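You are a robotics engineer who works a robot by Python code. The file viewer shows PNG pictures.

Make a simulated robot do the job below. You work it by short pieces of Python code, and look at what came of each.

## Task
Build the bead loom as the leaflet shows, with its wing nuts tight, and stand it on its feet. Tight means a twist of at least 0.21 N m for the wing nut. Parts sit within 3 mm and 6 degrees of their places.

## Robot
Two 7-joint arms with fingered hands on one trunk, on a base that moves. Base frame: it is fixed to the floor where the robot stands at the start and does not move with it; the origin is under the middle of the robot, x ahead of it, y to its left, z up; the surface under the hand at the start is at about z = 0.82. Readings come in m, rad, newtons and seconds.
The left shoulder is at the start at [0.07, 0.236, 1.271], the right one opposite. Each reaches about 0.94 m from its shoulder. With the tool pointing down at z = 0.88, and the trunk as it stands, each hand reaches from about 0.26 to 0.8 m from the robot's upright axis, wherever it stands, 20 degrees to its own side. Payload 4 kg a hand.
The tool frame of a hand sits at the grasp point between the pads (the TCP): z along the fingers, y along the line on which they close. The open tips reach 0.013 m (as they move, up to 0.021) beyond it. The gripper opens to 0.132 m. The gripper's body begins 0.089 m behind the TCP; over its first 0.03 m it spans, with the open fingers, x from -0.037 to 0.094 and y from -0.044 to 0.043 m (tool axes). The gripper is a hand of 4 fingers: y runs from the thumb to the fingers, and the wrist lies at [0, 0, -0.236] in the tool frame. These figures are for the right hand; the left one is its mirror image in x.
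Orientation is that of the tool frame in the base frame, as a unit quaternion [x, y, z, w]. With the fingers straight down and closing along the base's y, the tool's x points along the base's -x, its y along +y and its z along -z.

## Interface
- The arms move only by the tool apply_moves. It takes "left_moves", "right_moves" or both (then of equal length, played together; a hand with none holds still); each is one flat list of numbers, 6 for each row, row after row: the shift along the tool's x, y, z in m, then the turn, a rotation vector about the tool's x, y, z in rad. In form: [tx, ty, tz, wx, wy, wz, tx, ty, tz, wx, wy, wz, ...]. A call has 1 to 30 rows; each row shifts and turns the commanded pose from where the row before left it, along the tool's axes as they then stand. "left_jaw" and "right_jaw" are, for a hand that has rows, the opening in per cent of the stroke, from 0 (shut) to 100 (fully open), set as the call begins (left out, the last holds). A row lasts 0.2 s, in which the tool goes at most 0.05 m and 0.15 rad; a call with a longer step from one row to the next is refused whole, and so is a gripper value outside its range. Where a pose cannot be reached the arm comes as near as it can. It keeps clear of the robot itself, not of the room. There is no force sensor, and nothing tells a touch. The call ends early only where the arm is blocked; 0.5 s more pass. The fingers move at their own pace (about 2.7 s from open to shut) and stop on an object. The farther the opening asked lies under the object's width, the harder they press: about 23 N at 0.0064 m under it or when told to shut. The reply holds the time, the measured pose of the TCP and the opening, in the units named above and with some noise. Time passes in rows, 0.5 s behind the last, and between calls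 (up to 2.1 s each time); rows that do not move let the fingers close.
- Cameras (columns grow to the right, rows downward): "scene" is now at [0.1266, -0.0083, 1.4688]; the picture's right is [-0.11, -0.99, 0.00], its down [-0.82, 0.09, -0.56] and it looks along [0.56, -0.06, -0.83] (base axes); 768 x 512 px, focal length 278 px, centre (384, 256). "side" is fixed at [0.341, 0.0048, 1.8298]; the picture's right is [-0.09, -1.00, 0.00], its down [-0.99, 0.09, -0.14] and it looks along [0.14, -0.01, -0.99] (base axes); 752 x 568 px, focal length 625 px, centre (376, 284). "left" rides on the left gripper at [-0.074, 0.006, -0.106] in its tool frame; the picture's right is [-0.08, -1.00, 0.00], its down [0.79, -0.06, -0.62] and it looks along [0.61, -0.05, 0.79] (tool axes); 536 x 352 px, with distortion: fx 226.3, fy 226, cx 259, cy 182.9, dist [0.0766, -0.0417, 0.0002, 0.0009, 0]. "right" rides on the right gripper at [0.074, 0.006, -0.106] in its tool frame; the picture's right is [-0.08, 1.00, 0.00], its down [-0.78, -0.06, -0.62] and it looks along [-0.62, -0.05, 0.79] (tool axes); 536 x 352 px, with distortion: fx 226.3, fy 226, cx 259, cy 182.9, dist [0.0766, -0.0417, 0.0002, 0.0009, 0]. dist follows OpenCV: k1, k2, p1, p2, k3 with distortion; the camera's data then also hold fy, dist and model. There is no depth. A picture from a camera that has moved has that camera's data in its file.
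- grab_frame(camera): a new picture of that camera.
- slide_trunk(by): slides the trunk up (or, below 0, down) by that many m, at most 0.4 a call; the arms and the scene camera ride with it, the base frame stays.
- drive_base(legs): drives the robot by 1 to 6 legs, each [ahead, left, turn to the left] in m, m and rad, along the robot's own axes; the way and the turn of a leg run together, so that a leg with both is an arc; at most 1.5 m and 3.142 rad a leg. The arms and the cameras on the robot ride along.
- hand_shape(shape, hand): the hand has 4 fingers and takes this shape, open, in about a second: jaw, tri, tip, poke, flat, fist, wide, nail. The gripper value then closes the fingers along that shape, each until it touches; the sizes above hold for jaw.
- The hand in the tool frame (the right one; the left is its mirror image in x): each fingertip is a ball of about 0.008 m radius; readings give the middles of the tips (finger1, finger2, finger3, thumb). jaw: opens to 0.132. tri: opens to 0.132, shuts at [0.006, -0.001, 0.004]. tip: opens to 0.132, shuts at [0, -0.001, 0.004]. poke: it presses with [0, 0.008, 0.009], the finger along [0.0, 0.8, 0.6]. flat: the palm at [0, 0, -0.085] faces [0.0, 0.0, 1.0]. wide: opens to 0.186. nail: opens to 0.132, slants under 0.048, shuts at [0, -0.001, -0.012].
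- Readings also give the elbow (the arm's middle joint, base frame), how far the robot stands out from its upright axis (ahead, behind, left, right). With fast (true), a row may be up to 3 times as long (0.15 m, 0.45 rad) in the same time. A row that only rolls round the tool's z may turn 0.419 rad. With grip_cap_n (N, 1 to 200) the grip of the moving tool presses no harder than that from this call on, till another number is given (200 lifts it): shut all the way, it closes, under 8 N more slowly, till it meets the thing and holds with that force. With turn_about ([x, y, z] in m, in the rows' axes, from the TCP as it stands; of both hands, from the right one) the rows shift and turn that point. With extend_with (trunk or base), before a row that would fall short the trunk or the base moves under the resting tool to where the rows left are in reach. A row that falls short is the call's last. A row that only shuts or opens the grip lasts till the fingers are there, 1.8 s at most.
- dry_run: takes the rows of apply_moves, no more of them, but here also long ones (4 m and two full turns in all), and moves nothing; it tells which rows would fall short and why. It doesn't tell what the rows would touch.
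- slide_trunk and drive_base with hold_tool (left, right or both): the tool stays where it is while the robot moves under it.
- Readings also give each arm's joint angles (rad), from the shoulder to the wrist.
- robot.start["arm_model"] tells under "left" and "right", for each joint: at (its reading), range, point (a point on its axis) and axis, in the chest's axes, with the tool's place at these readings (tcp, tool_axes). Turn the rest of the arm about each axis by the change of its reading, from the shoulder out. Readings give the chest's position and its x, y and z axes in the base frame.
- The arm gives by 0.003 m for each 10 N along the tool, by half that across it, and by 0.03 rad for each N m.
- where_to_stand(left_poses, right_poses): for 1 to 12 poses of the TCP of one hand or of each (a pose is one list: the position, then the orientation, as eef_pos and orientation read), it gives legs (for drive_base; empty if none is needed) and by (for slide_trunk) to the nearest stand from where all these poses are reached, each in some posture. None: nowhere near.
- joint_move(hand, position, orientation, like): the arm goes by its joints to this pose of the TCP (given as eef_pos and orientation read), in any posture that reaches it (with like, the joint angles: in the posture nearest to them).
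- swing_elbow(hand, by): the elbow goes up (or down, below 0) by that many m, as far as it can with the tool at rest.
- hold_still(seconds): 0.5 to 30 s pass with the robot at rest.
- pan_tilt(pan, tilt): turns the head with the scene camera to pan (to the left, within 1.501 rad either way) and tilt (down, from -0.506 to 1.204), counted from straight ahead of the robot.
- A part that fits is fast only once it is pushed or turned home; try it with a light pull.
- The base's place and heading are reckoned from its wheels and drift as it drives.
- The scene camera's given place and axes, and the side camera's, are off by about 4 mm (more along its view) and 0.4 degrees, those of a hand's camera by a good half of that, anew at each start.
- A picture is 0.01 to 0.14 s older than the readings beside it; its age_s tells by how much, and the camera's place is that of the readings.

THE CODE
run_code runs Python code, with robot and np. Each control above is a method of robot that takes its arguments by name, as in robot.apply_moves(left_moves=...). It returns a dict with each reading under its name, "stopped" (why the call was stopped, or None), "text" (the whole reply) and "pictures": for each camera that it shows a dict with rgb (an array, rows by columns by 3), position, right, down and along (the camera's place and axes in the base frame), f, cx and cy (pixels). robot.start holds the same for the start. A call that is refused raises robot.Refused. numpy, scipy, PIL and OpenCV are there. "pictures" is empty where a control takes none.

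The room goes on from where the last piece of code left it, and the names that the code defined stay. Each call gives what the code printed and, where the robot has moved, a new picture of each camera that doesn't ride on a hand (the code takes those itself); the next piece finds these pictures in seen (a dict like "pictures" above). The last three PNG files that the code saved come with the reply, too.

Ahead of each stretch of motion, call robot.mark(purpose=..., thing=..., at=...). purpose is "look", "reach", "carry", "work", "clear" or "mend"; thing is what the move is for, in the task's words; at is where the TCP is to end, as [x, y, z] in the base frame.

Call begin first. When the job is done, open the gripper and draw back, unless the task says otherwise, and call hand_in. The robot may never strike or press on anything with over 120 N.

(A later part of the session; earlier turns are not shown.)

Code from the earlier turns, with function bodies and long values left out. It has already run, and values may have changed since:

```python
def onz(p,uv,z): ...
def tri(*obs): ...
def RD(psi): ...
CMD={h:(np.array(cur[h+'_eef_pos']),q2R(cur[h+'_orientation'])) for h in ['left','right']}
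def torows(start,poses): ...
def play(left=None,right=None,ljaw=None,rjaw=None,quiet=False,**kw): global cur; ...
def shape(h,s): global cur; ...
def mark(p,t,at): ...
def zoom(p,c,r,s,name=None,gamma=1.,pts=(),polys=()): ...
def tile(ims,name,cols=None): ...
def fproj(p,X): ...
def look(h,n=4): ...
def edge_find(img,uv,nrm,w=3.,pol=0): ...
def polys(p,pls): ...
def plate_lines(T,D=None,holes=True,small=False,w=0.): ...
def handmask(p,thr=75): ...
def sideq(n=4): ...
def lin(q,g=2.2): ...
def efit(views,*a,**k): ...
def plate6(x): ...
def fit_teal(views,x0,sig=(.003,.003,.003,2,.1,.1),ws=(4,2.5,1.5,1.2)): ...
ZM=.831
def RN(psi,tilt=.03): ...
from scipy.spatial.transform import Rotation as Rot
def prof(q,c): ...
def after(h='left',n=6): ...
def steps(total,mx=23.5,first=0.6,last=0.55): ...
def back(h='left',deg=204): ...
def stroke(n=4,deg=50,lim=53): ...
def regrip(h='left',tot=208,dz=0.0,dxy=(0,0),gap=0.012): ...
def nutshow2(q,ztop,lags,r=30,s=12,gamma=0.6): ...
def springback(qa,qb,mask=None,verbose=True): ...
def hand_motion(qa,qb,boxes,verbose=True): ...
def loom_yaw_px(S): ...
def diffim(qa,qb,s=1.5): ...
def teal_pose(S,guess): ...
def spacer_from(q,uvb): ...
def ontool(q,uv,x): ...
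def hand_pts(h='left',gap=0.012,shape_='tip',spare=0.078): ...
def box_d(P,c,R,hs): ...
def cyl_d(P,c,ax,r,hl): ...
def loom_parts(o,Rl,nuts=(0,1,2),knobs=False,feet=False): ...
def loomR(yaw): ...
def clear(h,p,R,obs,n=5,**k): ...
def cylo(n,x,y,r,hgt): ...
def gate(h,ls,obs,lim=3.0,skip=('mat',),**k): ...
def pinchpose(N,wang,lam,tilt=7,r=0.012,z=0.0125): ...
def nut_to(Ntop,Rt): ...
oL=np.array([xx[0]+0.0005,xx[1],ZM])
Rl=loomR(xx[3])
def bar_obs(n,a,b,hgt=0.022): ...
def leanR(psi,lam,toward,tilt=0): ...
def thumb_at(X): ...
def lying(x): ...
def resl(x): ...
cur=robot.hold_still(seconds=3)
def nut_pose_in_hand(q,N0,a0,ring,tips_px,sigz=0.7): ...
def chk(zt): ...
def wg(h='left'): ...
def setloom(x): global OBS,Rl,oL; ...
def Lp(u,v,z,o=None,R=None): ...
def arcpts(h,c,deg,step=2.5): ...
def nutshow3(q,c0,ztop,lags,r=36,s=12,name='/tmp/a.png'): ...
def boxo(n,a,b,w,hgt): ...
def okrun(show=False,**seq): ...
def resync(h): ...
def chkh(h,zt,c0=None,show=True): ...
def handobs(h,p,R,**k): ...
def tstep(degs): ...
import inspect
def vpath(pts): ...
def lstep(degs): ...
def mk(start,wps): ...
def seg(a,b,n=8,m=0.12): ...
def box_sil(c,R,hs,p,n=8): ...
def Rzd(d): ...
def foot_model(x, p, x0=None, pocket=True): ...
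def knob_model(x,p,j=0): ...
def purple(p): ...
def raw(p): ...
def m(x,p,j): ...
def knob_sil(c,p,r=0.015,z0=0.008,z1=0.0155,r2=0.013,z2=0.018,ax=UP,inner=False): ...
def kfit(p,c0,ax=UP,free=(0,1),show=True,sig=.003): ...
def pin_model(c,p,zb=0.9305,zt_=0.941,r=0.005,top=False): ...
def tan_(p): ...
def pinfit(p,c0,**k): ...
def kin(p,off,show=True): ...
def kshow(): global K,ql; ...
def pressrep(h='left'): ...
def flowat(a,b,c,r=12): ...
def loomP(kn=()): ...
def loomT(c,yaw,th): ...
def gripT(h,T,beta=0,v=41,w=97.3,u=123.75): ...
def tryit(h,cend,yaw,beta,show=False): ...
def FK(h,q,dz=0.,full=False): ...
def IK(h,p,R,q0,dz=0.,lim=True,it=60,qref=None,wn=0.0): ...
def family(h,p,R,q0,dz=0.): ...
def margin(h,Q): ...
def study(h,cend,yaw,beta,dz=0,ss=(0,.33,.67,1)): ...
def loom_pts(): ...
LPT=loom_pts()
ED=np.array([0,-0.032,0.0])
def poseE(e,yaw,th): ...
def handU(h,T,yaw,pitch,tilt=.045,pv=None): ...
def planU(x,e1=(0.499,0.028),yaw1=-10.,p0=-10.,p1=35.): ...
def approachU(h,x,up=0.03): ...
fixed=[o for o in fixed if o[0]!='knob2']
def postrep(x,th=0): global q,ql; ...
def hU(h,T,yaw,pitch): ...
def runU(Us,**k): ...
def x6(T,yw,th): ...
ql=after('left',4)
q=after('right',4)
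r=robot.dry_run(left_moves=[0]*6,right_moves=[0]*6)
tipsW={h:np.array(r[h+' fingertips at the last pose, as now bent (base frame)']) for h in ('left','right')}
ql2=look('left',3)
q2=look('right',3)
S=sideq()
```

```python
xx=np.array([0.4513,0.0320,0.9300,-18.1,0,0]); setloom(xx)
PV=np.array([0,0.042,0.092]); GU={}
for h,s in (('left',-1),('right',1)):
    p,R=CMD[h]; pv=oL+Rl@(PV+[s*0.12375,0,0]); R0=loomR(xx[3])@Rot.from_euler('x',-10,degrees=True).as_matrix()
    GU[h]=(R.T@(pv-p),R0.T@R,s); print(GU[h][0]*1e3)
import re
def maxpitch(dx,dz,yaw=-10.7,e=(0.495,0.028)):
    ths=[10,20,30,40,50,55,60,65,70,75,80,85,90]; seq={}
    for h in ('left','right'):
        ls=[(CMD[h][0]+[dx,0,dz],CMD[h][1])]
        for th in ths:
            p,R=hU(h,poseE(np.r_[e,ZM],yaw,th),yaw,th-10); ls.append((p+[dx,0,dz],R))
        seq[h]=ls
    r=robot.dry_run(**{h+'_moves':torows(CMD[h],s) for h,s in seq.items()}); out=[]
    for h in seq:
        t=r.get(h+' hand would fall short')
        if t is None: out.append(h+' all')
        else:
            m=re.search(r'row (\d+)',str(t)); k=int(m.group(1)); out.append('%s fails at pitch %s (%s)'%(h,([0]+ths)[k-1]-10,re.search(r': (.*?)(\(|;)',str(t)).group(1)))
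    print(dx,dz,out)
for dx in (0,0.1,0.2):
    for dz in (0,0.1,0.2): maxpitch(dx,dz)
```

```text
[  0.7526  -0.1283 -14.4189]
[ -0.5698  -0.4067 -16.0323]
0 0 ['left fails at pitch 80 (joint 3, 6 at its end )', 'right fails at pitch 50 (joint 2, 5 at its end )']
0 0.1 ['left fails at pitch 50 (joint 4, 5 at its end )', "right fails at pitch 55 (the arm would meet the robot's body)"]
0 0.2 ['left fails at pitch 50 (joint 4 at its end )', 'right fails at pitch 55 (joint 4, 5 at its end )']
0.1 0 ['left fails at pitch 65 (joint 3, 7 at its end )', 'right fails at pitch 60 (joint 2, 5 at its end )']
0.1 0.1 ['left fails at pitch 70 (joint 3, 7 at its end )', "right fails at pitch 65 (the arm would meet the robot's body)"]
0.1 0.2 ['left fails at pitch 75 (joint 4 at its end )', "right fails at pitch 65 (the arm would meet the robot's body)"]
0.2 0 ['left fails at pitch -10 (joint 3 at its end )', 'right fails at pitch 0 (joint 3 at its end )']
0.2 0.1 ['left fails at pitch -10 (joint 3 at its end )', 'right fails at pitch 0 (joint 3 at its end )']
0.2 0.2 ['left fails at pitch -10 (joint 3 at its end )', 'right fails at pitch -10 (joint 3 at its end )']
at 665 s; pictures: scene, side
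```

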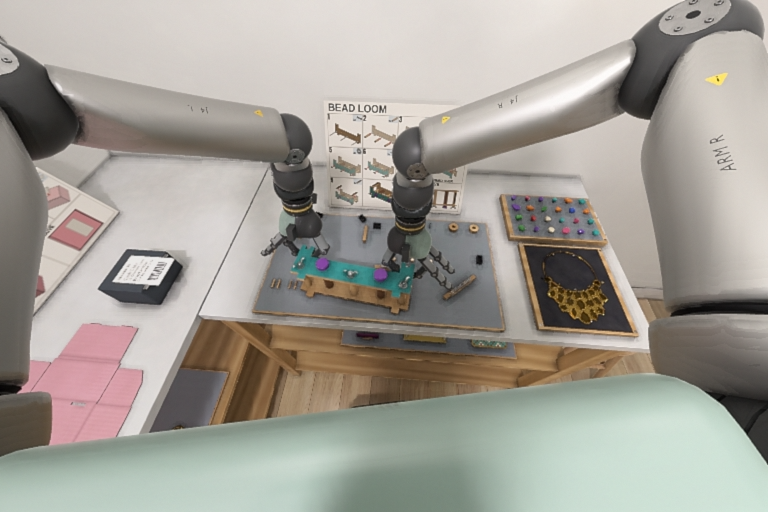

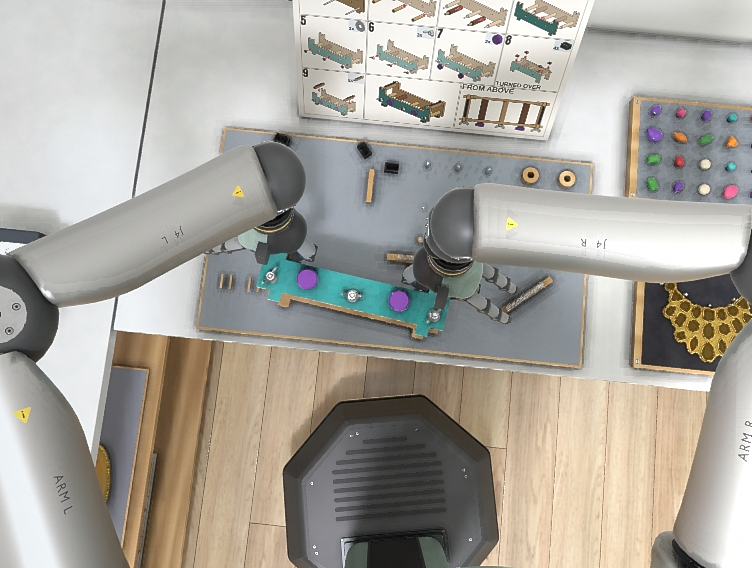

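```python
def maxpitch2(dx,dz,yaw=-10.7,e=(0.495,0.028),dy=0):
    ths=[10,20,30,40,50,55,60,65,70,75,80,85,90]; seq={}
    for h in ('left','right'):
        ls=[]
        for i,th in enumerate(ths):
            s=min(1,(i+1)/4); p,R=hU(h,poseE(np.r_[e,ZM],yaw,th),yaw,th-10); ls.append((p+np.array([dx,dy,dz])*s,R))
        seq[h]=ls
    r=robot.dry_run(**{h+'_moves':torows(CMD[h],s) for h,s in seq.items()}); out=[]
    for h in seq:
        t=r.get(h+' hand would fall short')
        if t is None: out.append(h+' all')
        else:
            m=re.search(r'row (\d+)',str(t)); k=int(m.group(1)); out.append('%s fails at pitch %s (%s)'%(h,ths[k-1]-10,re.search(r': (.*?)(\(|;)',str(t)).group(1)))
    print(dx,dy,dz,yaw,out)
for dx,dy,dz in ((0,0,-0.08),(0,0,-0.16),(0.15,0,0),(0.2,0,0.1),(0.15,0,0.2),(0.2,0,0.25),(0,-0.08,0),(0.1,-0.1,0),(0.15,-0.1,0.1),(0.2,-0.1,0.2)): maxpitch2(dx,dz,dy=dy)
```

```text
0 0 -0.08 -10.7 ['left fails at pitch 55 (joint 3, 7 at its end )', 'right fails at pitch 50 (joint 2, 3, 5 at its end )']
0 0 -0.16 -10.7 ['left fails at pitch 50 (joint 3, 7 at its end )', 'right fails at pitch 50 (joint 3, 5 at its end )']
0.15 0 0 -10.7 ['left fails at pitch 70 (joint 3, 7 at its end )', 'right fails at pitch 65 (joint 3, 5 at its end )']
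0.2 0 0.1 -10.7 ['left fails at pitch 75 (joint 3, 7 at its end )', "right fails at pitch 75 (the arm would meet the robot's body)"]
0.15 0 0.2 -10.7 ['left fails at pitch 80 (joint 3, 7 at its end )', "right fails at pitch 70 (the arm would meet the robot's body)"]
0.2 0 0.25 -10.7 ['left all', "right fails at pitch 80 (the arm would meet the robot's body)"]
0 -0.08 0 -10.7 ['left fails at pitch 60 (joint 3, 5 at its end )', 'right fails at pitch 55 (joint 3, 5 at its end )']
0.1 -0.1 0 -10.7 ['left all', 'right fails at pitch 60 (joint 3, 5 at its end )']
0.15 -0.1 0.1 -10.7 ['left all', 'right fails at pitch 70 (joint 3, 5 at its end )']
0.2 -0.1 0.2 -10.7 ['left all', 'right fails at pitch 80 (joint 3, 5 at its end )']
at 665 s; pictures: scene, side
```

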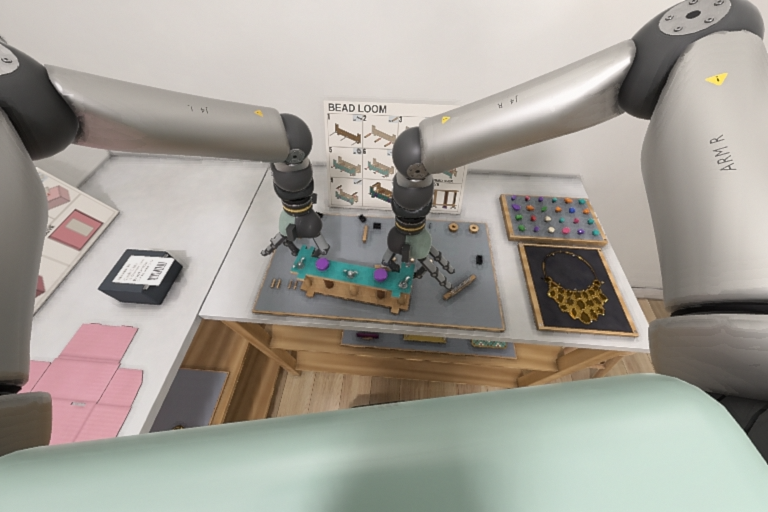

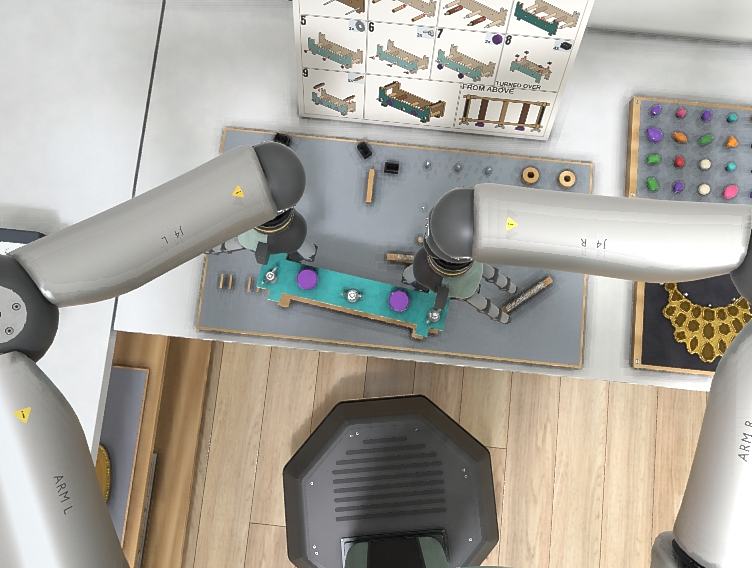

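```python
e0=np.r_[xx[:2],ZM]+Rl@ED; e1=np.array([0.4935,0.029,ZM]); yaw1=-10.7
def kU(th,s,dz,pl_,pr_=None,e=None):
    yw=xx[3]+(yaw1-xx[3])*s; T=poseE((e0+(e1-e0)*s if e is None else e)+[0,0,dz],yw,th); return (T,yw,pl_,pl_ if pr_ is None else pr_,th)
def runU(Us,**k):
    La=[hU('left',T,yw,a) for T,yw,a,b,th in Us]; Ra=[hU('right',T,yw,b) for T,yw,a,b,th in Us]
    assert okrun(False,left=La,right=Ra); play(left=La,right=Ra,quiet=True,**k)
mark('carry','loom',hU('left',poseE(e1,yaw1,90),yaw1,50)[0])
Us=[kU(0,0,0,-10),kU(0,0,0,-10),kU(2,0.02,0,-7),kU(5,0.07,0,-3),kU(8,0.14,0,1)]
runU(Us,ljaw=0.0175,rjaw=0.0175,grip_cap_n=10)
def urep(k):
    global ql,q,S,xU
    T,yw,a,b,th=k; x0=x6(T,yw,th); ql=after('left',3); q=after('right',3); S=sideq(3); ims=[]
    for p_ in (S,ql,q): p_['mask']=handmask(p_,70)
    m=lambda x,p,j:plate_lines(plate6(x),small=False)
    xU=efit([S,ql,q],m,x0,(.004,.004,.004,2,.08,.02),ws=(6,4,2.5,1.5,1.2)); print('plan',x0.round(4),'tilt',np.degrees(xU[4]).round(1),'open',cur['left_opening'],cur['right_opening'])
    o,R_=plate6(xU); print('edge',(o+R_@[0,-0.032,-0.0995]).round(4))
    for h,p_ in (('left',ql),('right',q)):
        tp=p_['tool'][0]+p_['tips'][[1,3]]@p_['tool'][1].T; print(h,'tips (u,v,depth)',((tp-o)@R_*1e3).round(1).tolist())
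        ims.append(zoom(p_,(260,175),63,6,None,gamma=0.8,polys=polys(p_,plate_lines(plate6(xU),small=True))))
    tile(ims,'/tmp/a.png')
urep(Us[-1])
```

```text
psi cmd -17.0 rot err [-7.   8.3  1.9] pos err [-1.5  0.9 -1.7] tips [ -0.7  18.2   4.8   0.  -21.9   4.2]
  psi cmd -197.1 rot err [8.  1.6 0.2] pos err [-0.  -0.2  0.2] tips [ -0.1  18.5   5.5  -0.2 -20.9   4.7]
efit [  0.4501   0.0348   0.9336 -16.6527   0.1168  -0.0144] sd [ 0.07  0.05  0.07 51.07  2.09  0.8 ] rms px 0.30
plan [  0.4481   0.0349   0.934  -17.064    0.1396   0.    ] tilt 6.7 open 0.0188 0.0191
edge [0.4303 0.0392 0.831 ]
left tips (u,v,depth) [[-142.8, 39.1, -24.0], [-102.7, 38.1, -25.4]]
right tips (u,v,depth) [[144.2, 37.6, -28.4], [104.8, 37.8, -28.5]]
at 668 s; pictures: scene, side, a.png
```

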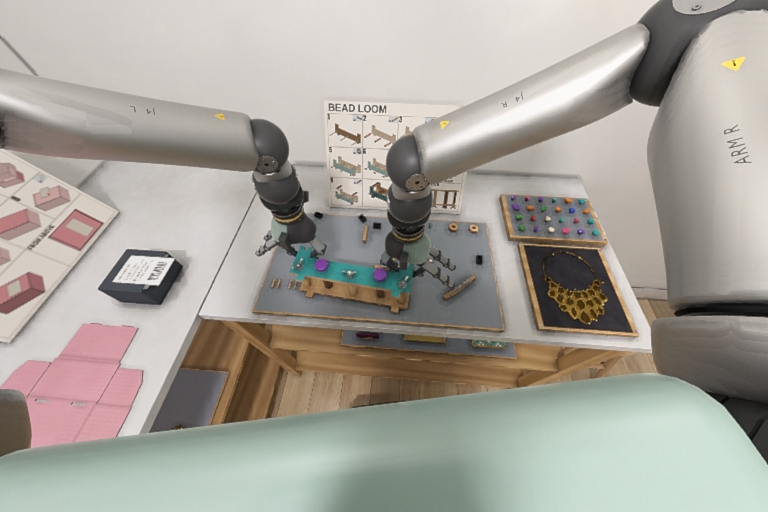

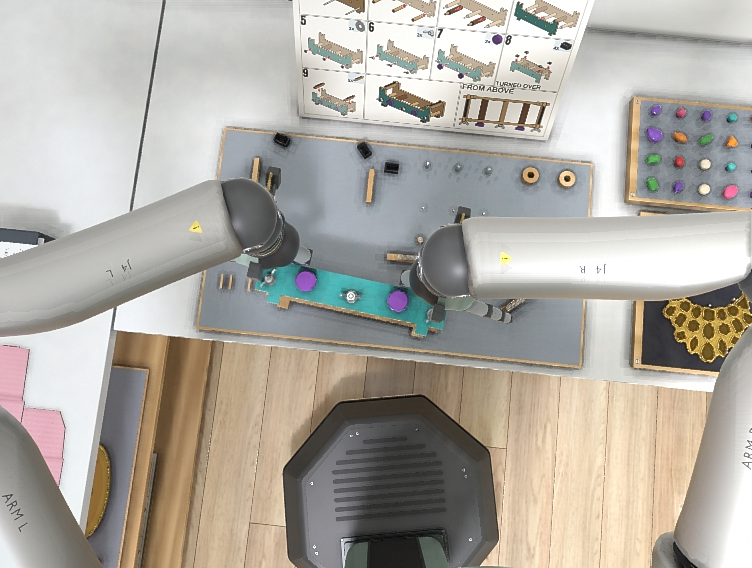

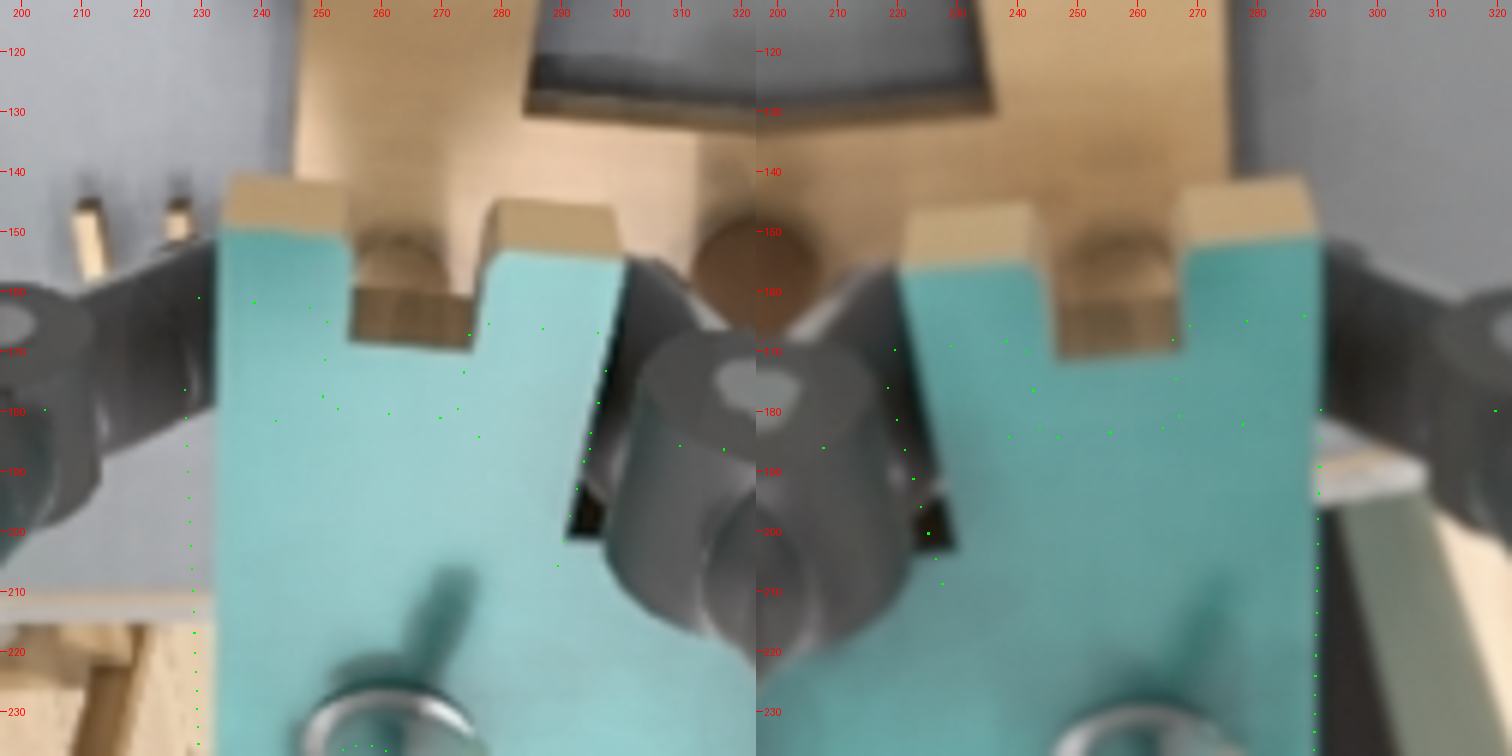

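```python
def edge_score(views,x,m):
    sc=[]
    for j,p in enumerate(views):
        img=(p if 'img' in p else lin(p))['img'].astype(float); v=[]
        for pl in m(x,p,j):
            uv=fproj(p,pl); tg_=np.gradient(uv,axis=0); tg_/=np.linalg.norm(tg_,axis=1,keepdims=True)+1e-12; n=np.stack([tg_[:,1],-tg_[:,0]],1)
            e,s=edge_find(img,uv,n,1.2); ok=(uv[:,0]>3)&(uv[:,1]>3)&(uv[:,0]<img.shape[1]-3)&(uv[:,1]<img.shape[0]-3)
            v+=list((np.clip(s/15,0,1)*p['mask'](e)*ok))
        sc.append(np.sum(v))
    return np.round(sc,1)
def tealimg(p):
    p=dict(p); a=p['rgb'].astype(float); t=np.clip(((a[...,1]+a[...,2])/2-a[...,0])/(a.sum(2)/3+10),0,0.3)/0.3; p['img']=np.dstack([t*120]*3); return p
def ufit(x0,dths=(0,),dzs=(0,),dxs=(0,),views=None):
    V=[tealimg(p_) for p_ in (views or (S,ql,q))]; m=lambda x,p,j:plate_lines(plate6(x),small=False,holes=False); res=[]
    for p_ in V: p_['mask']=handmask(p_,70)
    for dth in dths:
      for dz in dzs:
        for dx in dxs:
            xs=np.array(x0,float); xs[4]+=np.radians(dth); xs[2]+=dz; xs[0]+=dx
            x=efit(V,m,xs,(.005,.005,.005,2,.1,.02),ws=(9,6,3,1.5,1.2),verbose=False); res.append((edge_score(V,x,m).sum(),x))
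    res.sort(key=lambda a:-a[0]); print([round(r[0]) for r in res]); return res[0][1]
def ushow(x):
    o,R_=plate6(x); print('x',x.round(4),'tilt',np.degrees(x[4]).round(1),'edge',(o+R_@[0,-0.032,-0.0995]).round(4)); ims=[]
    for h,p_ in (('left',ql),('right',q)):
        tp=p_['tool'][0]+p_['tips'][[1,3]]@p_['tool'][1].T; print(h,'tips (u,v,depth)',((tp-o)@R_*1e3).round(1).tolist())
        ims.append(zoom(p_,(260,175),63,6,None,gamma=0.8,polys=polys(p_,plate_lines(plate6(x),small=True))))
    tile(ims,'/tmp/a.png')
qlo,qo=ql,q
ql=look('left',3); q=look('right',3); S=sideq(3); print(flowat(qlo,ql,(245,155)),flowat(qo,q,(280,155)))
xU=ufit(np.array([0.452,0.034,0.9315,-16.8,0.04,0]),dths=(-1.5,1.5),dxs=(-0.003,0.003)); ushow(xU)
r=robot.dry_run(left_moves=[0]*6,right_moves=[0]*6)
for h in tipsW: print(h,((np.array(r[h+' fingertips at the last pose, as now bent (base frame)'])-CMD[h][0])@CMD[h][1]*1e3).round(0).tolist())
```

```text
[0.4  3.56 0.95] [0.34 4.09 0.99]
[224, 224, 224, 224]
x [  0.4494   0.0336   0.9316 -16.9419   0.0361  -0.009 ] tilt 2.1 edge [0.422 0.041 0.831]
left tips (u,v,depth) [[-144.5, 40.8, -19.7], [-104.4, 40.0, -21.0]]
right tips (u,v,depth) [[143.0, 40.6, -22.8], [103.6, 40.5, -23.2]]
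left [[-22.0, 102.0, -11.0], [1.0, 17.0, 7.0], [24.0, 103.0, -11.0], [1.0, -20.0, 5.0]]
right [[23.0, 102.0, -12.0], [-0.0, 16.0, 6.0], [-23.0, 103.0, -13.0], [-0.0, -21.0, 4.0]]
at 669 s; pictures: scene, side, a.png
```

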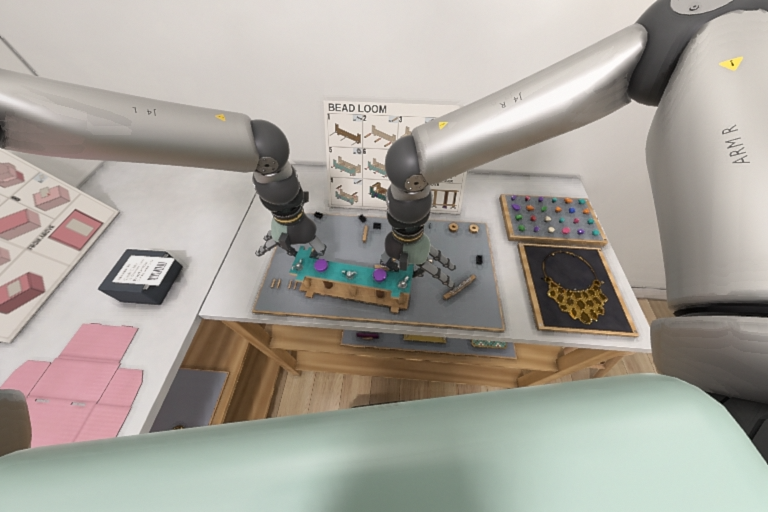

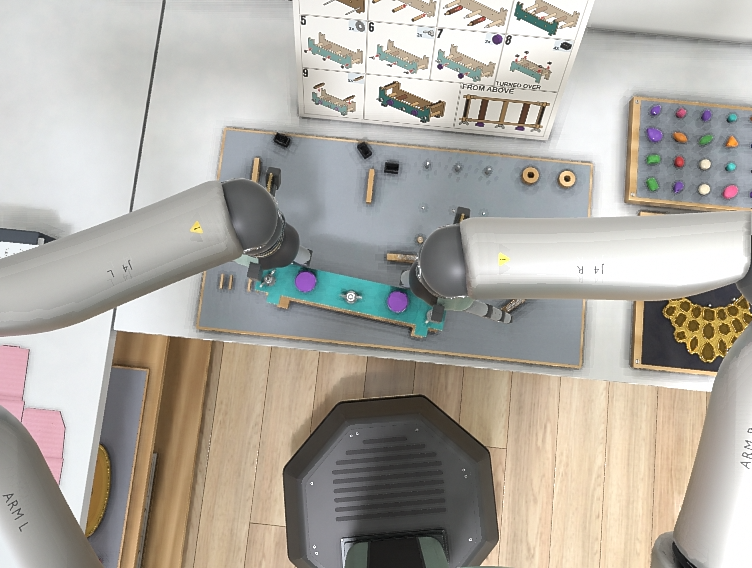

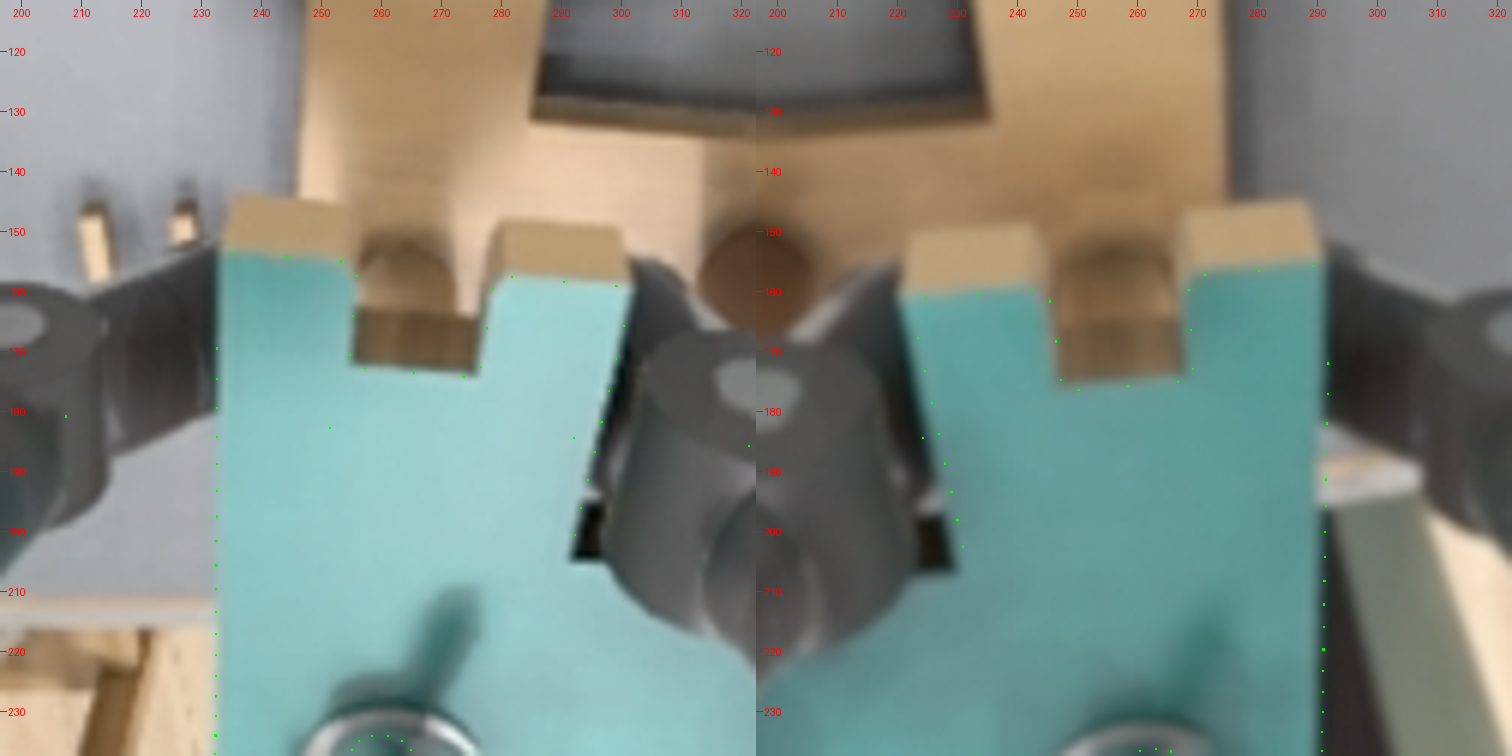

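```python
def regrab(x,pitches,pv):
    global PV
    o,R_=plate6(x); o=o-R_[:,2]*0.0995; PV=np.array(pv)
    for (h,s),pi in zip((('left',-1),('right',1)),pitches):
        p,R=CMD[h]; w=o+R_@(PV+[s*0.12375,0,0]); R0=loomR(x[3])@Rot.from_euler('x',pi,degrees=True).as_matrix()
        GU[h]=(R.T@(w-p),R0.T@R,s); print(h,(GU[h][0]*1e3).round(1))
    return np.r_[(o+R_@ED)[:2],ZM]
e0=regrab(xU,(1,1),(0,0.0405,0.090)); xx[3]=xU[3]
Us=[kU(4,.05,0,3),kU(7,.16,0,6),kU(10.5,.30,0,10),kU(14,.45,0,13.5),kU(17.5,.59,0,17),kU(20.5,.70,0,20),kU(23,.78,0,22.5),kU(24,.81,0,23.5)]
b1=boxo('bar1',(0.5229,-0.0255),(0.5065,-0.1315),0.010,0.017); sp1=('spring1',lambda P:cyl_d(P,np.array([0.5147,-0.0785,0.851]),np.array([0.153,0.988,0]),0.003,0.038))
for T,yw,a,b,th in Us: P_=T[0]+LPT@T[1].T; print(th,(T[0]+T[1]@PV).round(3),round(b1[1](P_).min()*1e3,1),round(sp1[1](P_).min()*1e3,1))
runU(Us)
ql=after('left',3); q=after('right',3); S=sideq(3); T,yw,a,b,th=Us[-1]
xU=ufit(x6(T,yw,th),dths=(-4,0),dxs=(-0.004,0.002)); ushow(xU); print(x6(T,yw,th).round(4),cur['left_opening'],cur['right_opening'])
```

```text
left [ 1.4 -1.4 -4.5]
right [-0.7  0.1 -8.2]
4 [0.489 0.022 0.926] 25.1 28.0
7 [0.492 0.022 0.929] 16.2 19.4
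10.5 [0.496 0.023 0.933] 5.1 7.6
14 [0.501 0.024 0.936] 3.5 -0.8
17.5 [0.505 0.024 0.939] 5.3 0.8
20.5 [0.508 0.025 0.941] 4.3 1.5
23 [0.509 0.025 0.942] 4.4 1.2
24 [0.509 0.025 0.943] 5.0 1.1
  psi cmd -11.0 rot err [-2.3 -0.6 -3.8] pos err [-1.9  1.5 -0.9] tips [ -0.2  17.2   5.2  -0.5 -17.4   3. ]
  psi cmd -193.0 rot err [ 0.2 -0.6 -1.4] pos err [-2.   0.2  4.1] tips [  0.1  15.7   5.3   0.6 -14.8   2.2]
[153, 150, 150, 148]
x [  0.4716   0.0358   0.9395 -12.6039   0.3199  -0.0002] tilt 18.3 edge [0.4725 0.0356 0.835 ]
left tips (u,v,depth) [[-141.6, 36.2, -17.4], [-106.9, 36.7, -16.8]]
right tips (u,v,depth) [[142.3, 40.7, -17.9], [111.7, 40.8, -16.0]]
[  0.4689   0.0336   0.9349 -11.886    0.4189   0.    ] 0.0182 0.0182
at 671 s; pictures: scene, side, a.png
```

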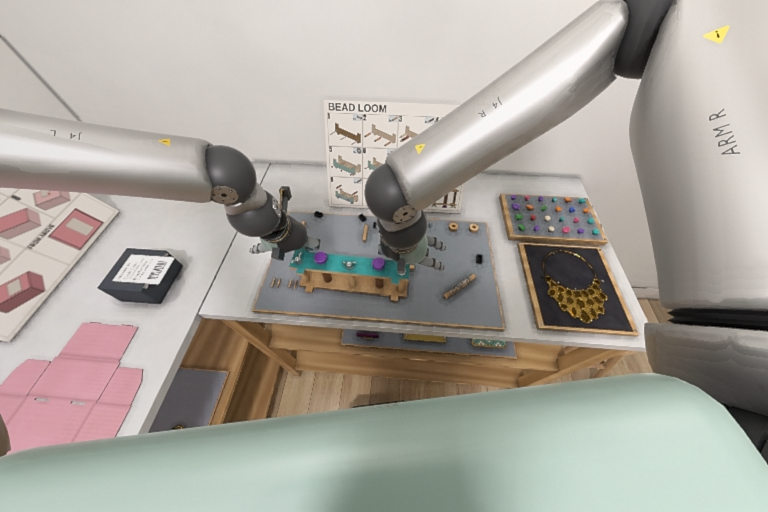

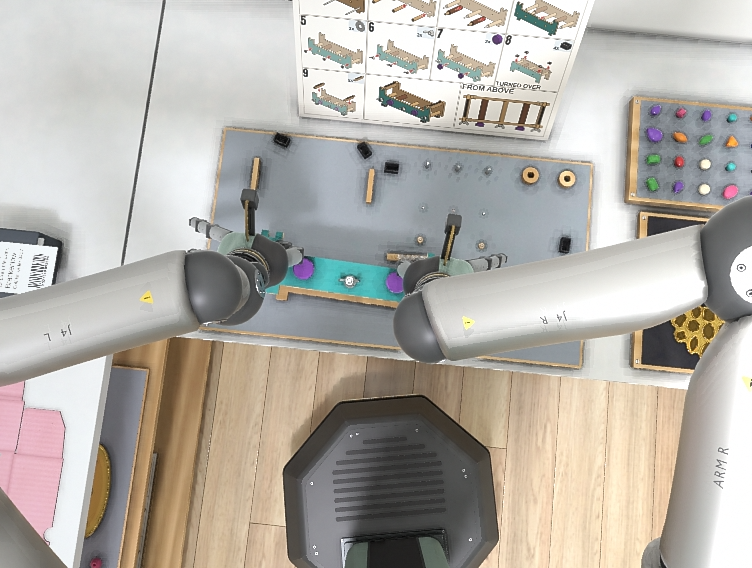

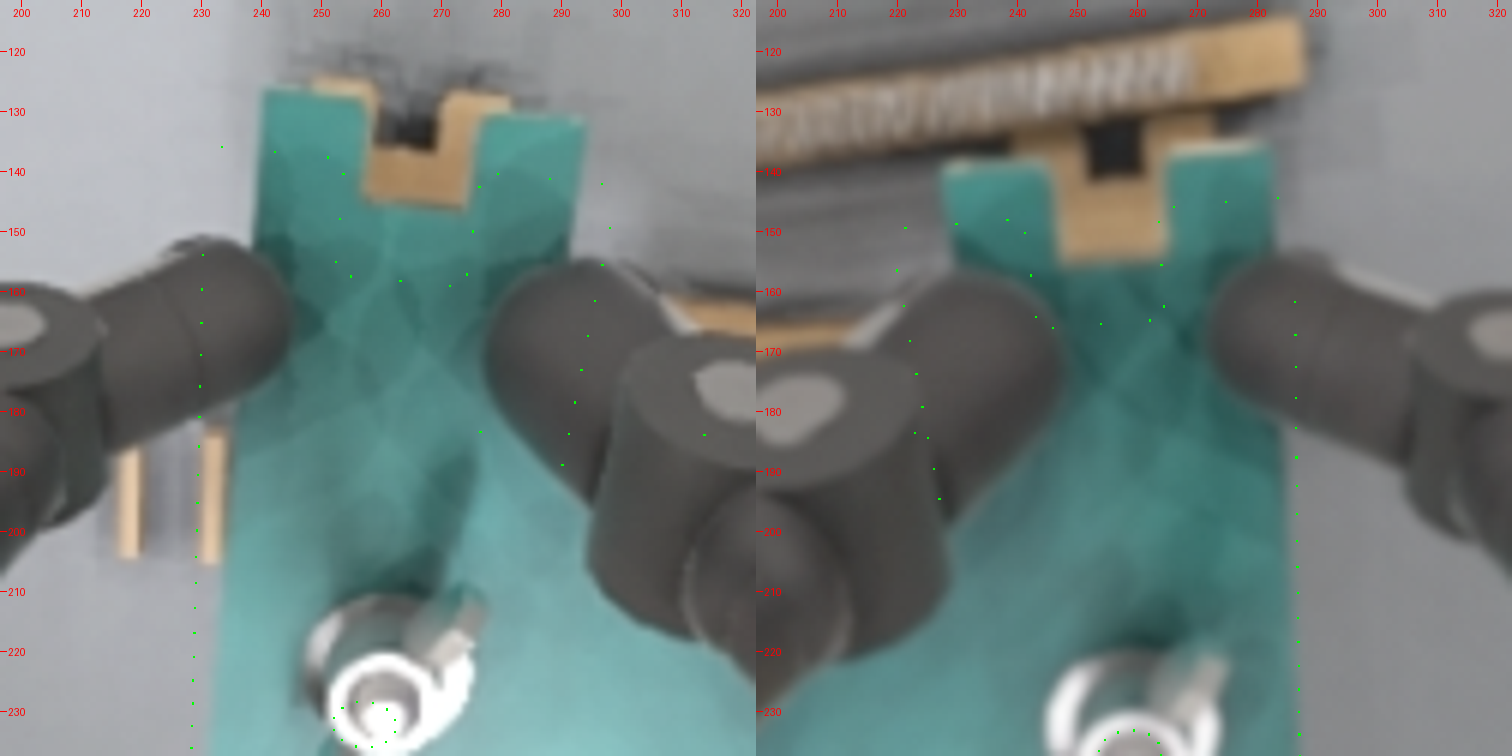

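```python
ql=look('left',3); q=look('right',3); S=sideq(4)
c=onz(S,(349.5,281),0.94)
xU=ufit(np.array([c[0],c[1],0.9303,-12,0,0]),dxs=(-0.003,0.003)); ushow(xU)
xx=np.array([xU[0],xU[1],0.9303,xU[3],0,0]); setloom(xx); LP=loomP((-68,68))
def hB(T,yaw,pitch,dep=0.019,psi=90,tilt=0.):
    """left jaw across the teal side's middle; pitch about u"""
    o,R=T; Rh=loomR(yaw)@Rot.from_euler('x',pitch,degrees=True).as_matrix()@loomR(0).T@RD(psi)
    return o+R@np.array([0,0.006,0.0995-dep])-Rh@np.array([0,-0.001,0.0045]),Rh
for psi in (90,270):
  for dlt in (0,15,25):
    T0=(oL,Rl); g=hB(T0,xx[3],0,psi=psi); p,R=CMD['left']
    mid=[(p+[0,0,0.04],R)]+[(g[0]+[0,0.05,0.07],RD(xx[3]+a)) for a in np.arange(30,psi+1,60)]
    ths=[10,20,30,40,50,55,60,65,70,75,80,85]; ls=mid+[g]
    for th in ths:
        ls.append(hB(poseE(e1,yaw1,th),yaw1,th-dlt*min(1,th/85),psi=psi))
    r=robot.dry_run(left_moves=torows(CMD['left'],ls)); t=r.get('left hand would fall short')
    print(psi,dlt,len(mid)+1,'all' if t is None else str(t)[:170])
```

```text
[200, 198]
x [  0.4721   0.0346   0.9326 -13.2998   0.0459  -0.0199] tilt 2.6 edge [0.445  0.0389 0.8317]
left tips (u,v,depth) [[-142.7, 37.9, 2.9], [-108.0, 38.7, 3.0]]
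right tips (u,v,depth) [[141.0, 45.3, -2.1], [110.4, 44.5, 0.4]]
90 0 4 row 10, 11, 12, 13, 14, 15, 16 (row 10: the arm would meet the robot's body; short by 0.005 m and 0.052 rad; another posture of the arm reaches the last pose; with extend
90 15 4 row 12, 13, 14, 15, 16 (row 12: joint 2, 5 at its end (1 is at the shoulder); short by 0.008 m and 0.07 rad; another posture of the arm reaches the last pose; with extend
90 25 4 row 14, 15, 16 (row 14: joint 2, 5 at its end (1 is at the shoulder); short by 0.01 m and 0.07 rad; another posture of the arm reaches the last pose; with extend_with the
270 0 7 row 10, 11, 12, 13, 14, 15, 16, 17, 18, 19 (row 10: joint 5, 7 at its end (1 is at the shoulder); short by 0.01 m and 0.087 rad; another posture of the arm reaches the la
270 15 7 row 10, 11, 12, 13, 14, 15, 16, 17, 18, 19 (row 10: joint 5, 7 at its end (1 is at the shoulder); short by 0.006 m and 0.052 rad; another posture of the arm reaches the l
270 25 7 row 11, 12, 13, 14, 15, 16, 17, 18, 19 (row 11: joint 5, 7 at its end (1 is at the shoulder); short by 0.018 m and 0.122 rad; another posture of the arm reaches the last
at 676 s; pictures: scene, side, a.png
```

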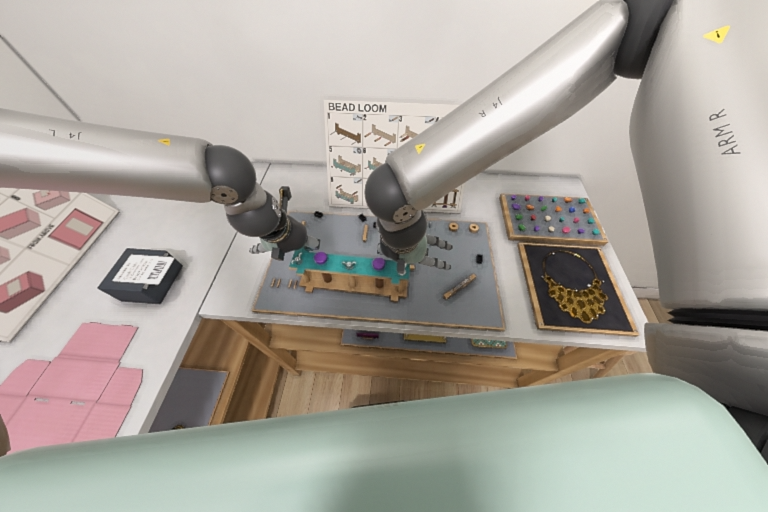

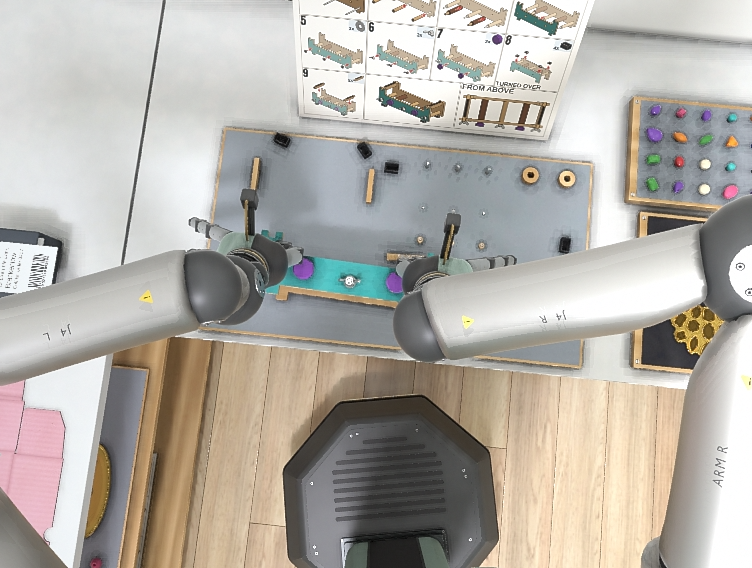

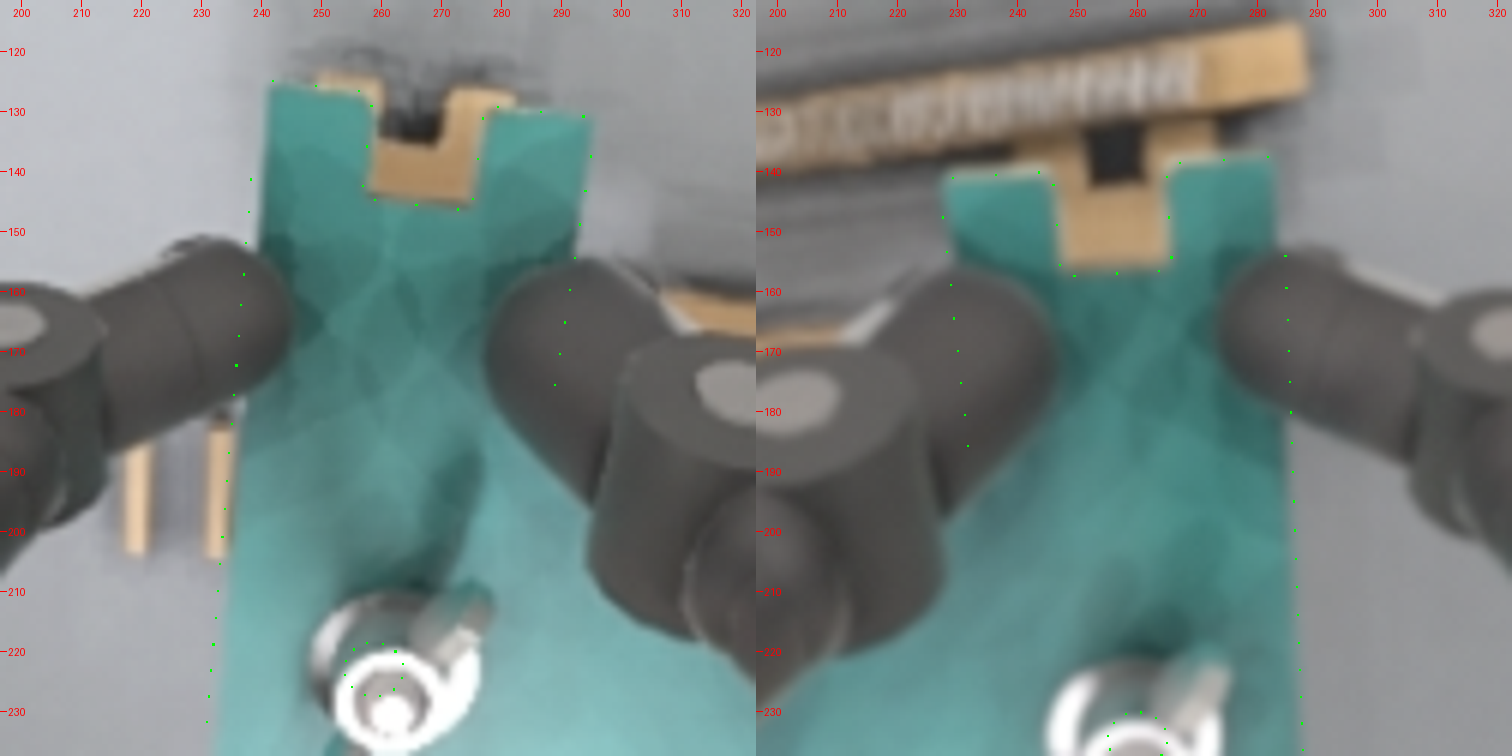

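```python
def maxB(dx,dy,dz,yaw=-10.7,psi=90):
    T0=(oL,Rl); g=hB(T0,xx[3],0,psi=psi); p,R=CMD['left']; D=np.array([dx,dy,dz])
    ls=[(p+[0,0,0.04],R),(g[0]+[0,0.05,0.07]+D*.5,RD(xx[3]+45)),(g[0]+D,g[1])]; n0=len(ls)
    ths=[10,20,30,40,45,50,55,60,65,70,75,80,85]
    for th in ths:
        p_,R_=hB(poseE(e1,yaw,th),yaw,th,psi=psi); ls.append((p_+D,R_))
    r=robot.dry_run(left_moves=torows(CMD['left'],ls)); t=r.get('left hand would fall short')
    if t is None: print(dx,dy,dz,yaw,'all')
    else:
        k=int(re.search(r'row (\d+)',str(t)).group(1)); print(dx,dy,dz,yaw,'fails at',([-3,-2,-1]+ths)[k-1],re.search(r': (.*?)(\(|;)',str(t)).group(1))
for a in ((0,0.06,0),(0,0.09,0),(0,0.06,0.08),(0,0.06,-0.08),(0,0.09,0.1),(0.1,0,0),(0.15,0,0),(0.15,0,0.1),(0.1,0.06,0),(0.1,0.06,0.1),(0.15,0.06,0.1),(0,0.15,0),(0,0.2,0)): maxB(*a)
```

```text
0 0.06 0 -10.7 fails at 55 joint 3, 5 at its end 
0 0.09 0 -10.7 fails at 75 joint 3, 6 at its end 
0 0.06 0.08 -10.7 fails at 50 joint 4, 5 at its end 
0 0.06 -0.08 -10.7 fails at 80 joint 3, 6 at its end 
0 0.09 0.1 -10.7 fails at 45 joint 4, 5 at its end 
0.1 0 0 -10.7 all
0.15 0 0 -10.7 all
0.15 0 0.1 -10.7 all
0.1 0.06 0 -10.7 fails at 60 joint 3 at its end 
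0.1 0.06 0.1 -10.7 all
0.15 0.06 0.1 -10.7 fails at 70 joint 3 at its end 
0 0.15 0 -10.7 all
0 0.2 0 -10.7 all
at 678 s; pictures: scene, side
```

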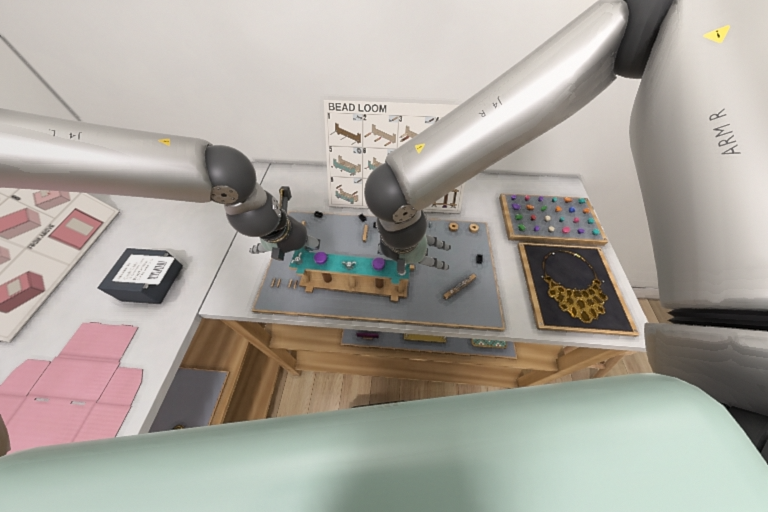

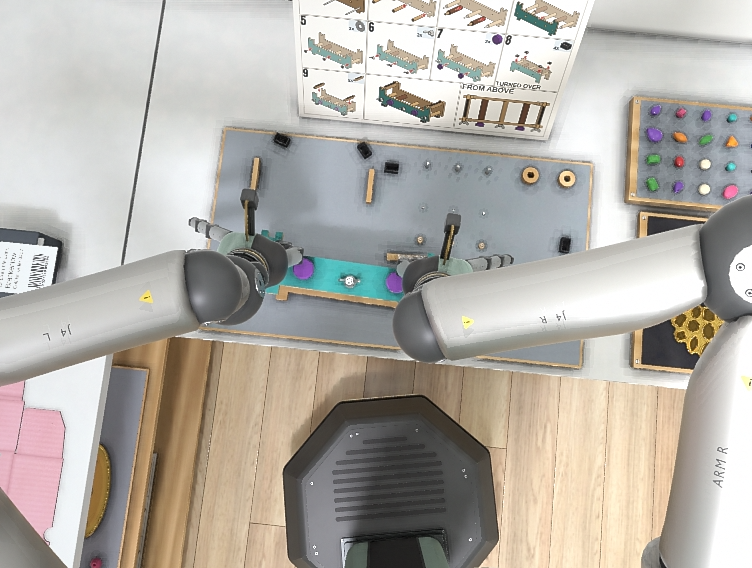

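```python
xx=np.array([0.4725,0.0346,0.9303,-13.3,0,0]); setloom(xx); LP=loomP((-68,68))
(pl,Rl0),(pr,Rr)=CMD['left'],CMD['right']
F4=np.array([0.5174,-0.3176,ZM])
g=hB((oL,Rl),xx[3],0)
La=[(pl+[0,0,0.006],Rl0)]; La+=mk(La[-1],[(pl+[0,0,0.03],None,.02),(g[0]+[0,0.01,0.085],g[1],.04,.145),(g[0]+[0,0,0.07],g[1],.02)])
Ra=[(pr+[0,0,0.008],Rr)]; Ra+=mk(Ra[-1],[(pr+[0,-0.005,0.035],None,.02),(np.array([0.505,-0.24,0.985]),RN(163,.05),.04,.1),(F4+[0,0,0.10],None,.04),(F4+[0,0,0.045],None,.03)])
n=max(len(La),len(Ra)); print(len(La),len(Ra)); La+=[La[-1]]*(n-len(La)); Ra+=[Ra[-1]]*(n-len(Ra))
cl=[clear('left',p,R_,LP,1,gap=0.03,spare=0.1)[0][0] for p,R_ in La]; cr=[clear('right',p,R_,LP+fixed[1:],1,gap=0.03,spare=0.1)[0][0] for p,R_ in Ra]
hh=[clear('left',*a,[handobs('right',*b,gap=0.03,spare=0.1)],1,gap=0.03,spare=0.1)[0][0] for a,b in zip(La,Ra)]
print(cl[:3],min(cl[2:]),cr[:3],min(cr[2:]),min(hh)); assert min(cl[2:])>4 and min(cr[2:])>4 and min(hh)>20
assert okrun(False,left=La,right=Ra)
mark('mend','loom',g[0])
play(left=La,right=Ra,ljaw=0.04,rjaw=0.026,grip_cap_n=200)
shape('left','jaw')
ql=after('left',4); q=after('right',4); S=sideq(4)
x3=fit_teal([S,ql],xx,sig=(.004,.004,.001,2,.02,.02),ws=(6,4,2,1.2))
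tile([zoom(ql,(260,170),(130,90),4,None,gamma=0.8,polys=polys(ql,plate_lines(plate6(x3),small=True)))],'/tmp/a.png')
```

```text
16 14
[np.float64(3.7), np.float64(14.4), np.float64(22.8)] 14.4 [np.float64(2.4), np.float64(13.5), np.float64(24.3)] 24.3 114.9
left t=684.4 pos [0.4756 0.0339 0.9837] err mm [-1.8  0.5 -2.3] rot mrad [ 1.9  4.  -1.7] open 0.0385 q [1.951, 0.262, -1.946, 1.85, -1.208, 0.279, -0.234]
right t=684.4 pos [ 0.5167 -0.3166  0.8749] err mm [-0.7  1.  -1.1] rot mrad [ 3.2 -1.7  7.6] open 0.0258 q [1.817, 0.81, -2.189, 1.749, -1.154, 0.07, -1.946]
[[-0.0229, 0.0752, 0.0055], [-0.0001, 0.0703, 0.0058], [0.0236, 0.0751, 0.0046], [0.0002, -0.0726, 0.0045]] 0.1308 None
  psi cmd 76.7 rot err [ 0.8  3.5 -1.4] pos err [-1.3  0.9 -2.2] tips [ -0.1  70.3   5.8   0.2 -72.6   4.5]
  psi cmd -197.0 rot err [ 2.3 -1.8  5.4] pos err [ 0.3  0.6 -0.2] tips [  0.2  21.2   5.   -0.3 -22.    3.7]
efit [  0.4726   0.0342   0.9298 -12.9125   0.0032   0.0092] sd [ 0.05  0.09  0.22 31.23  3.12  1.91] rms px 0.32
at 685 s; pictures: scene, side, a.png
```

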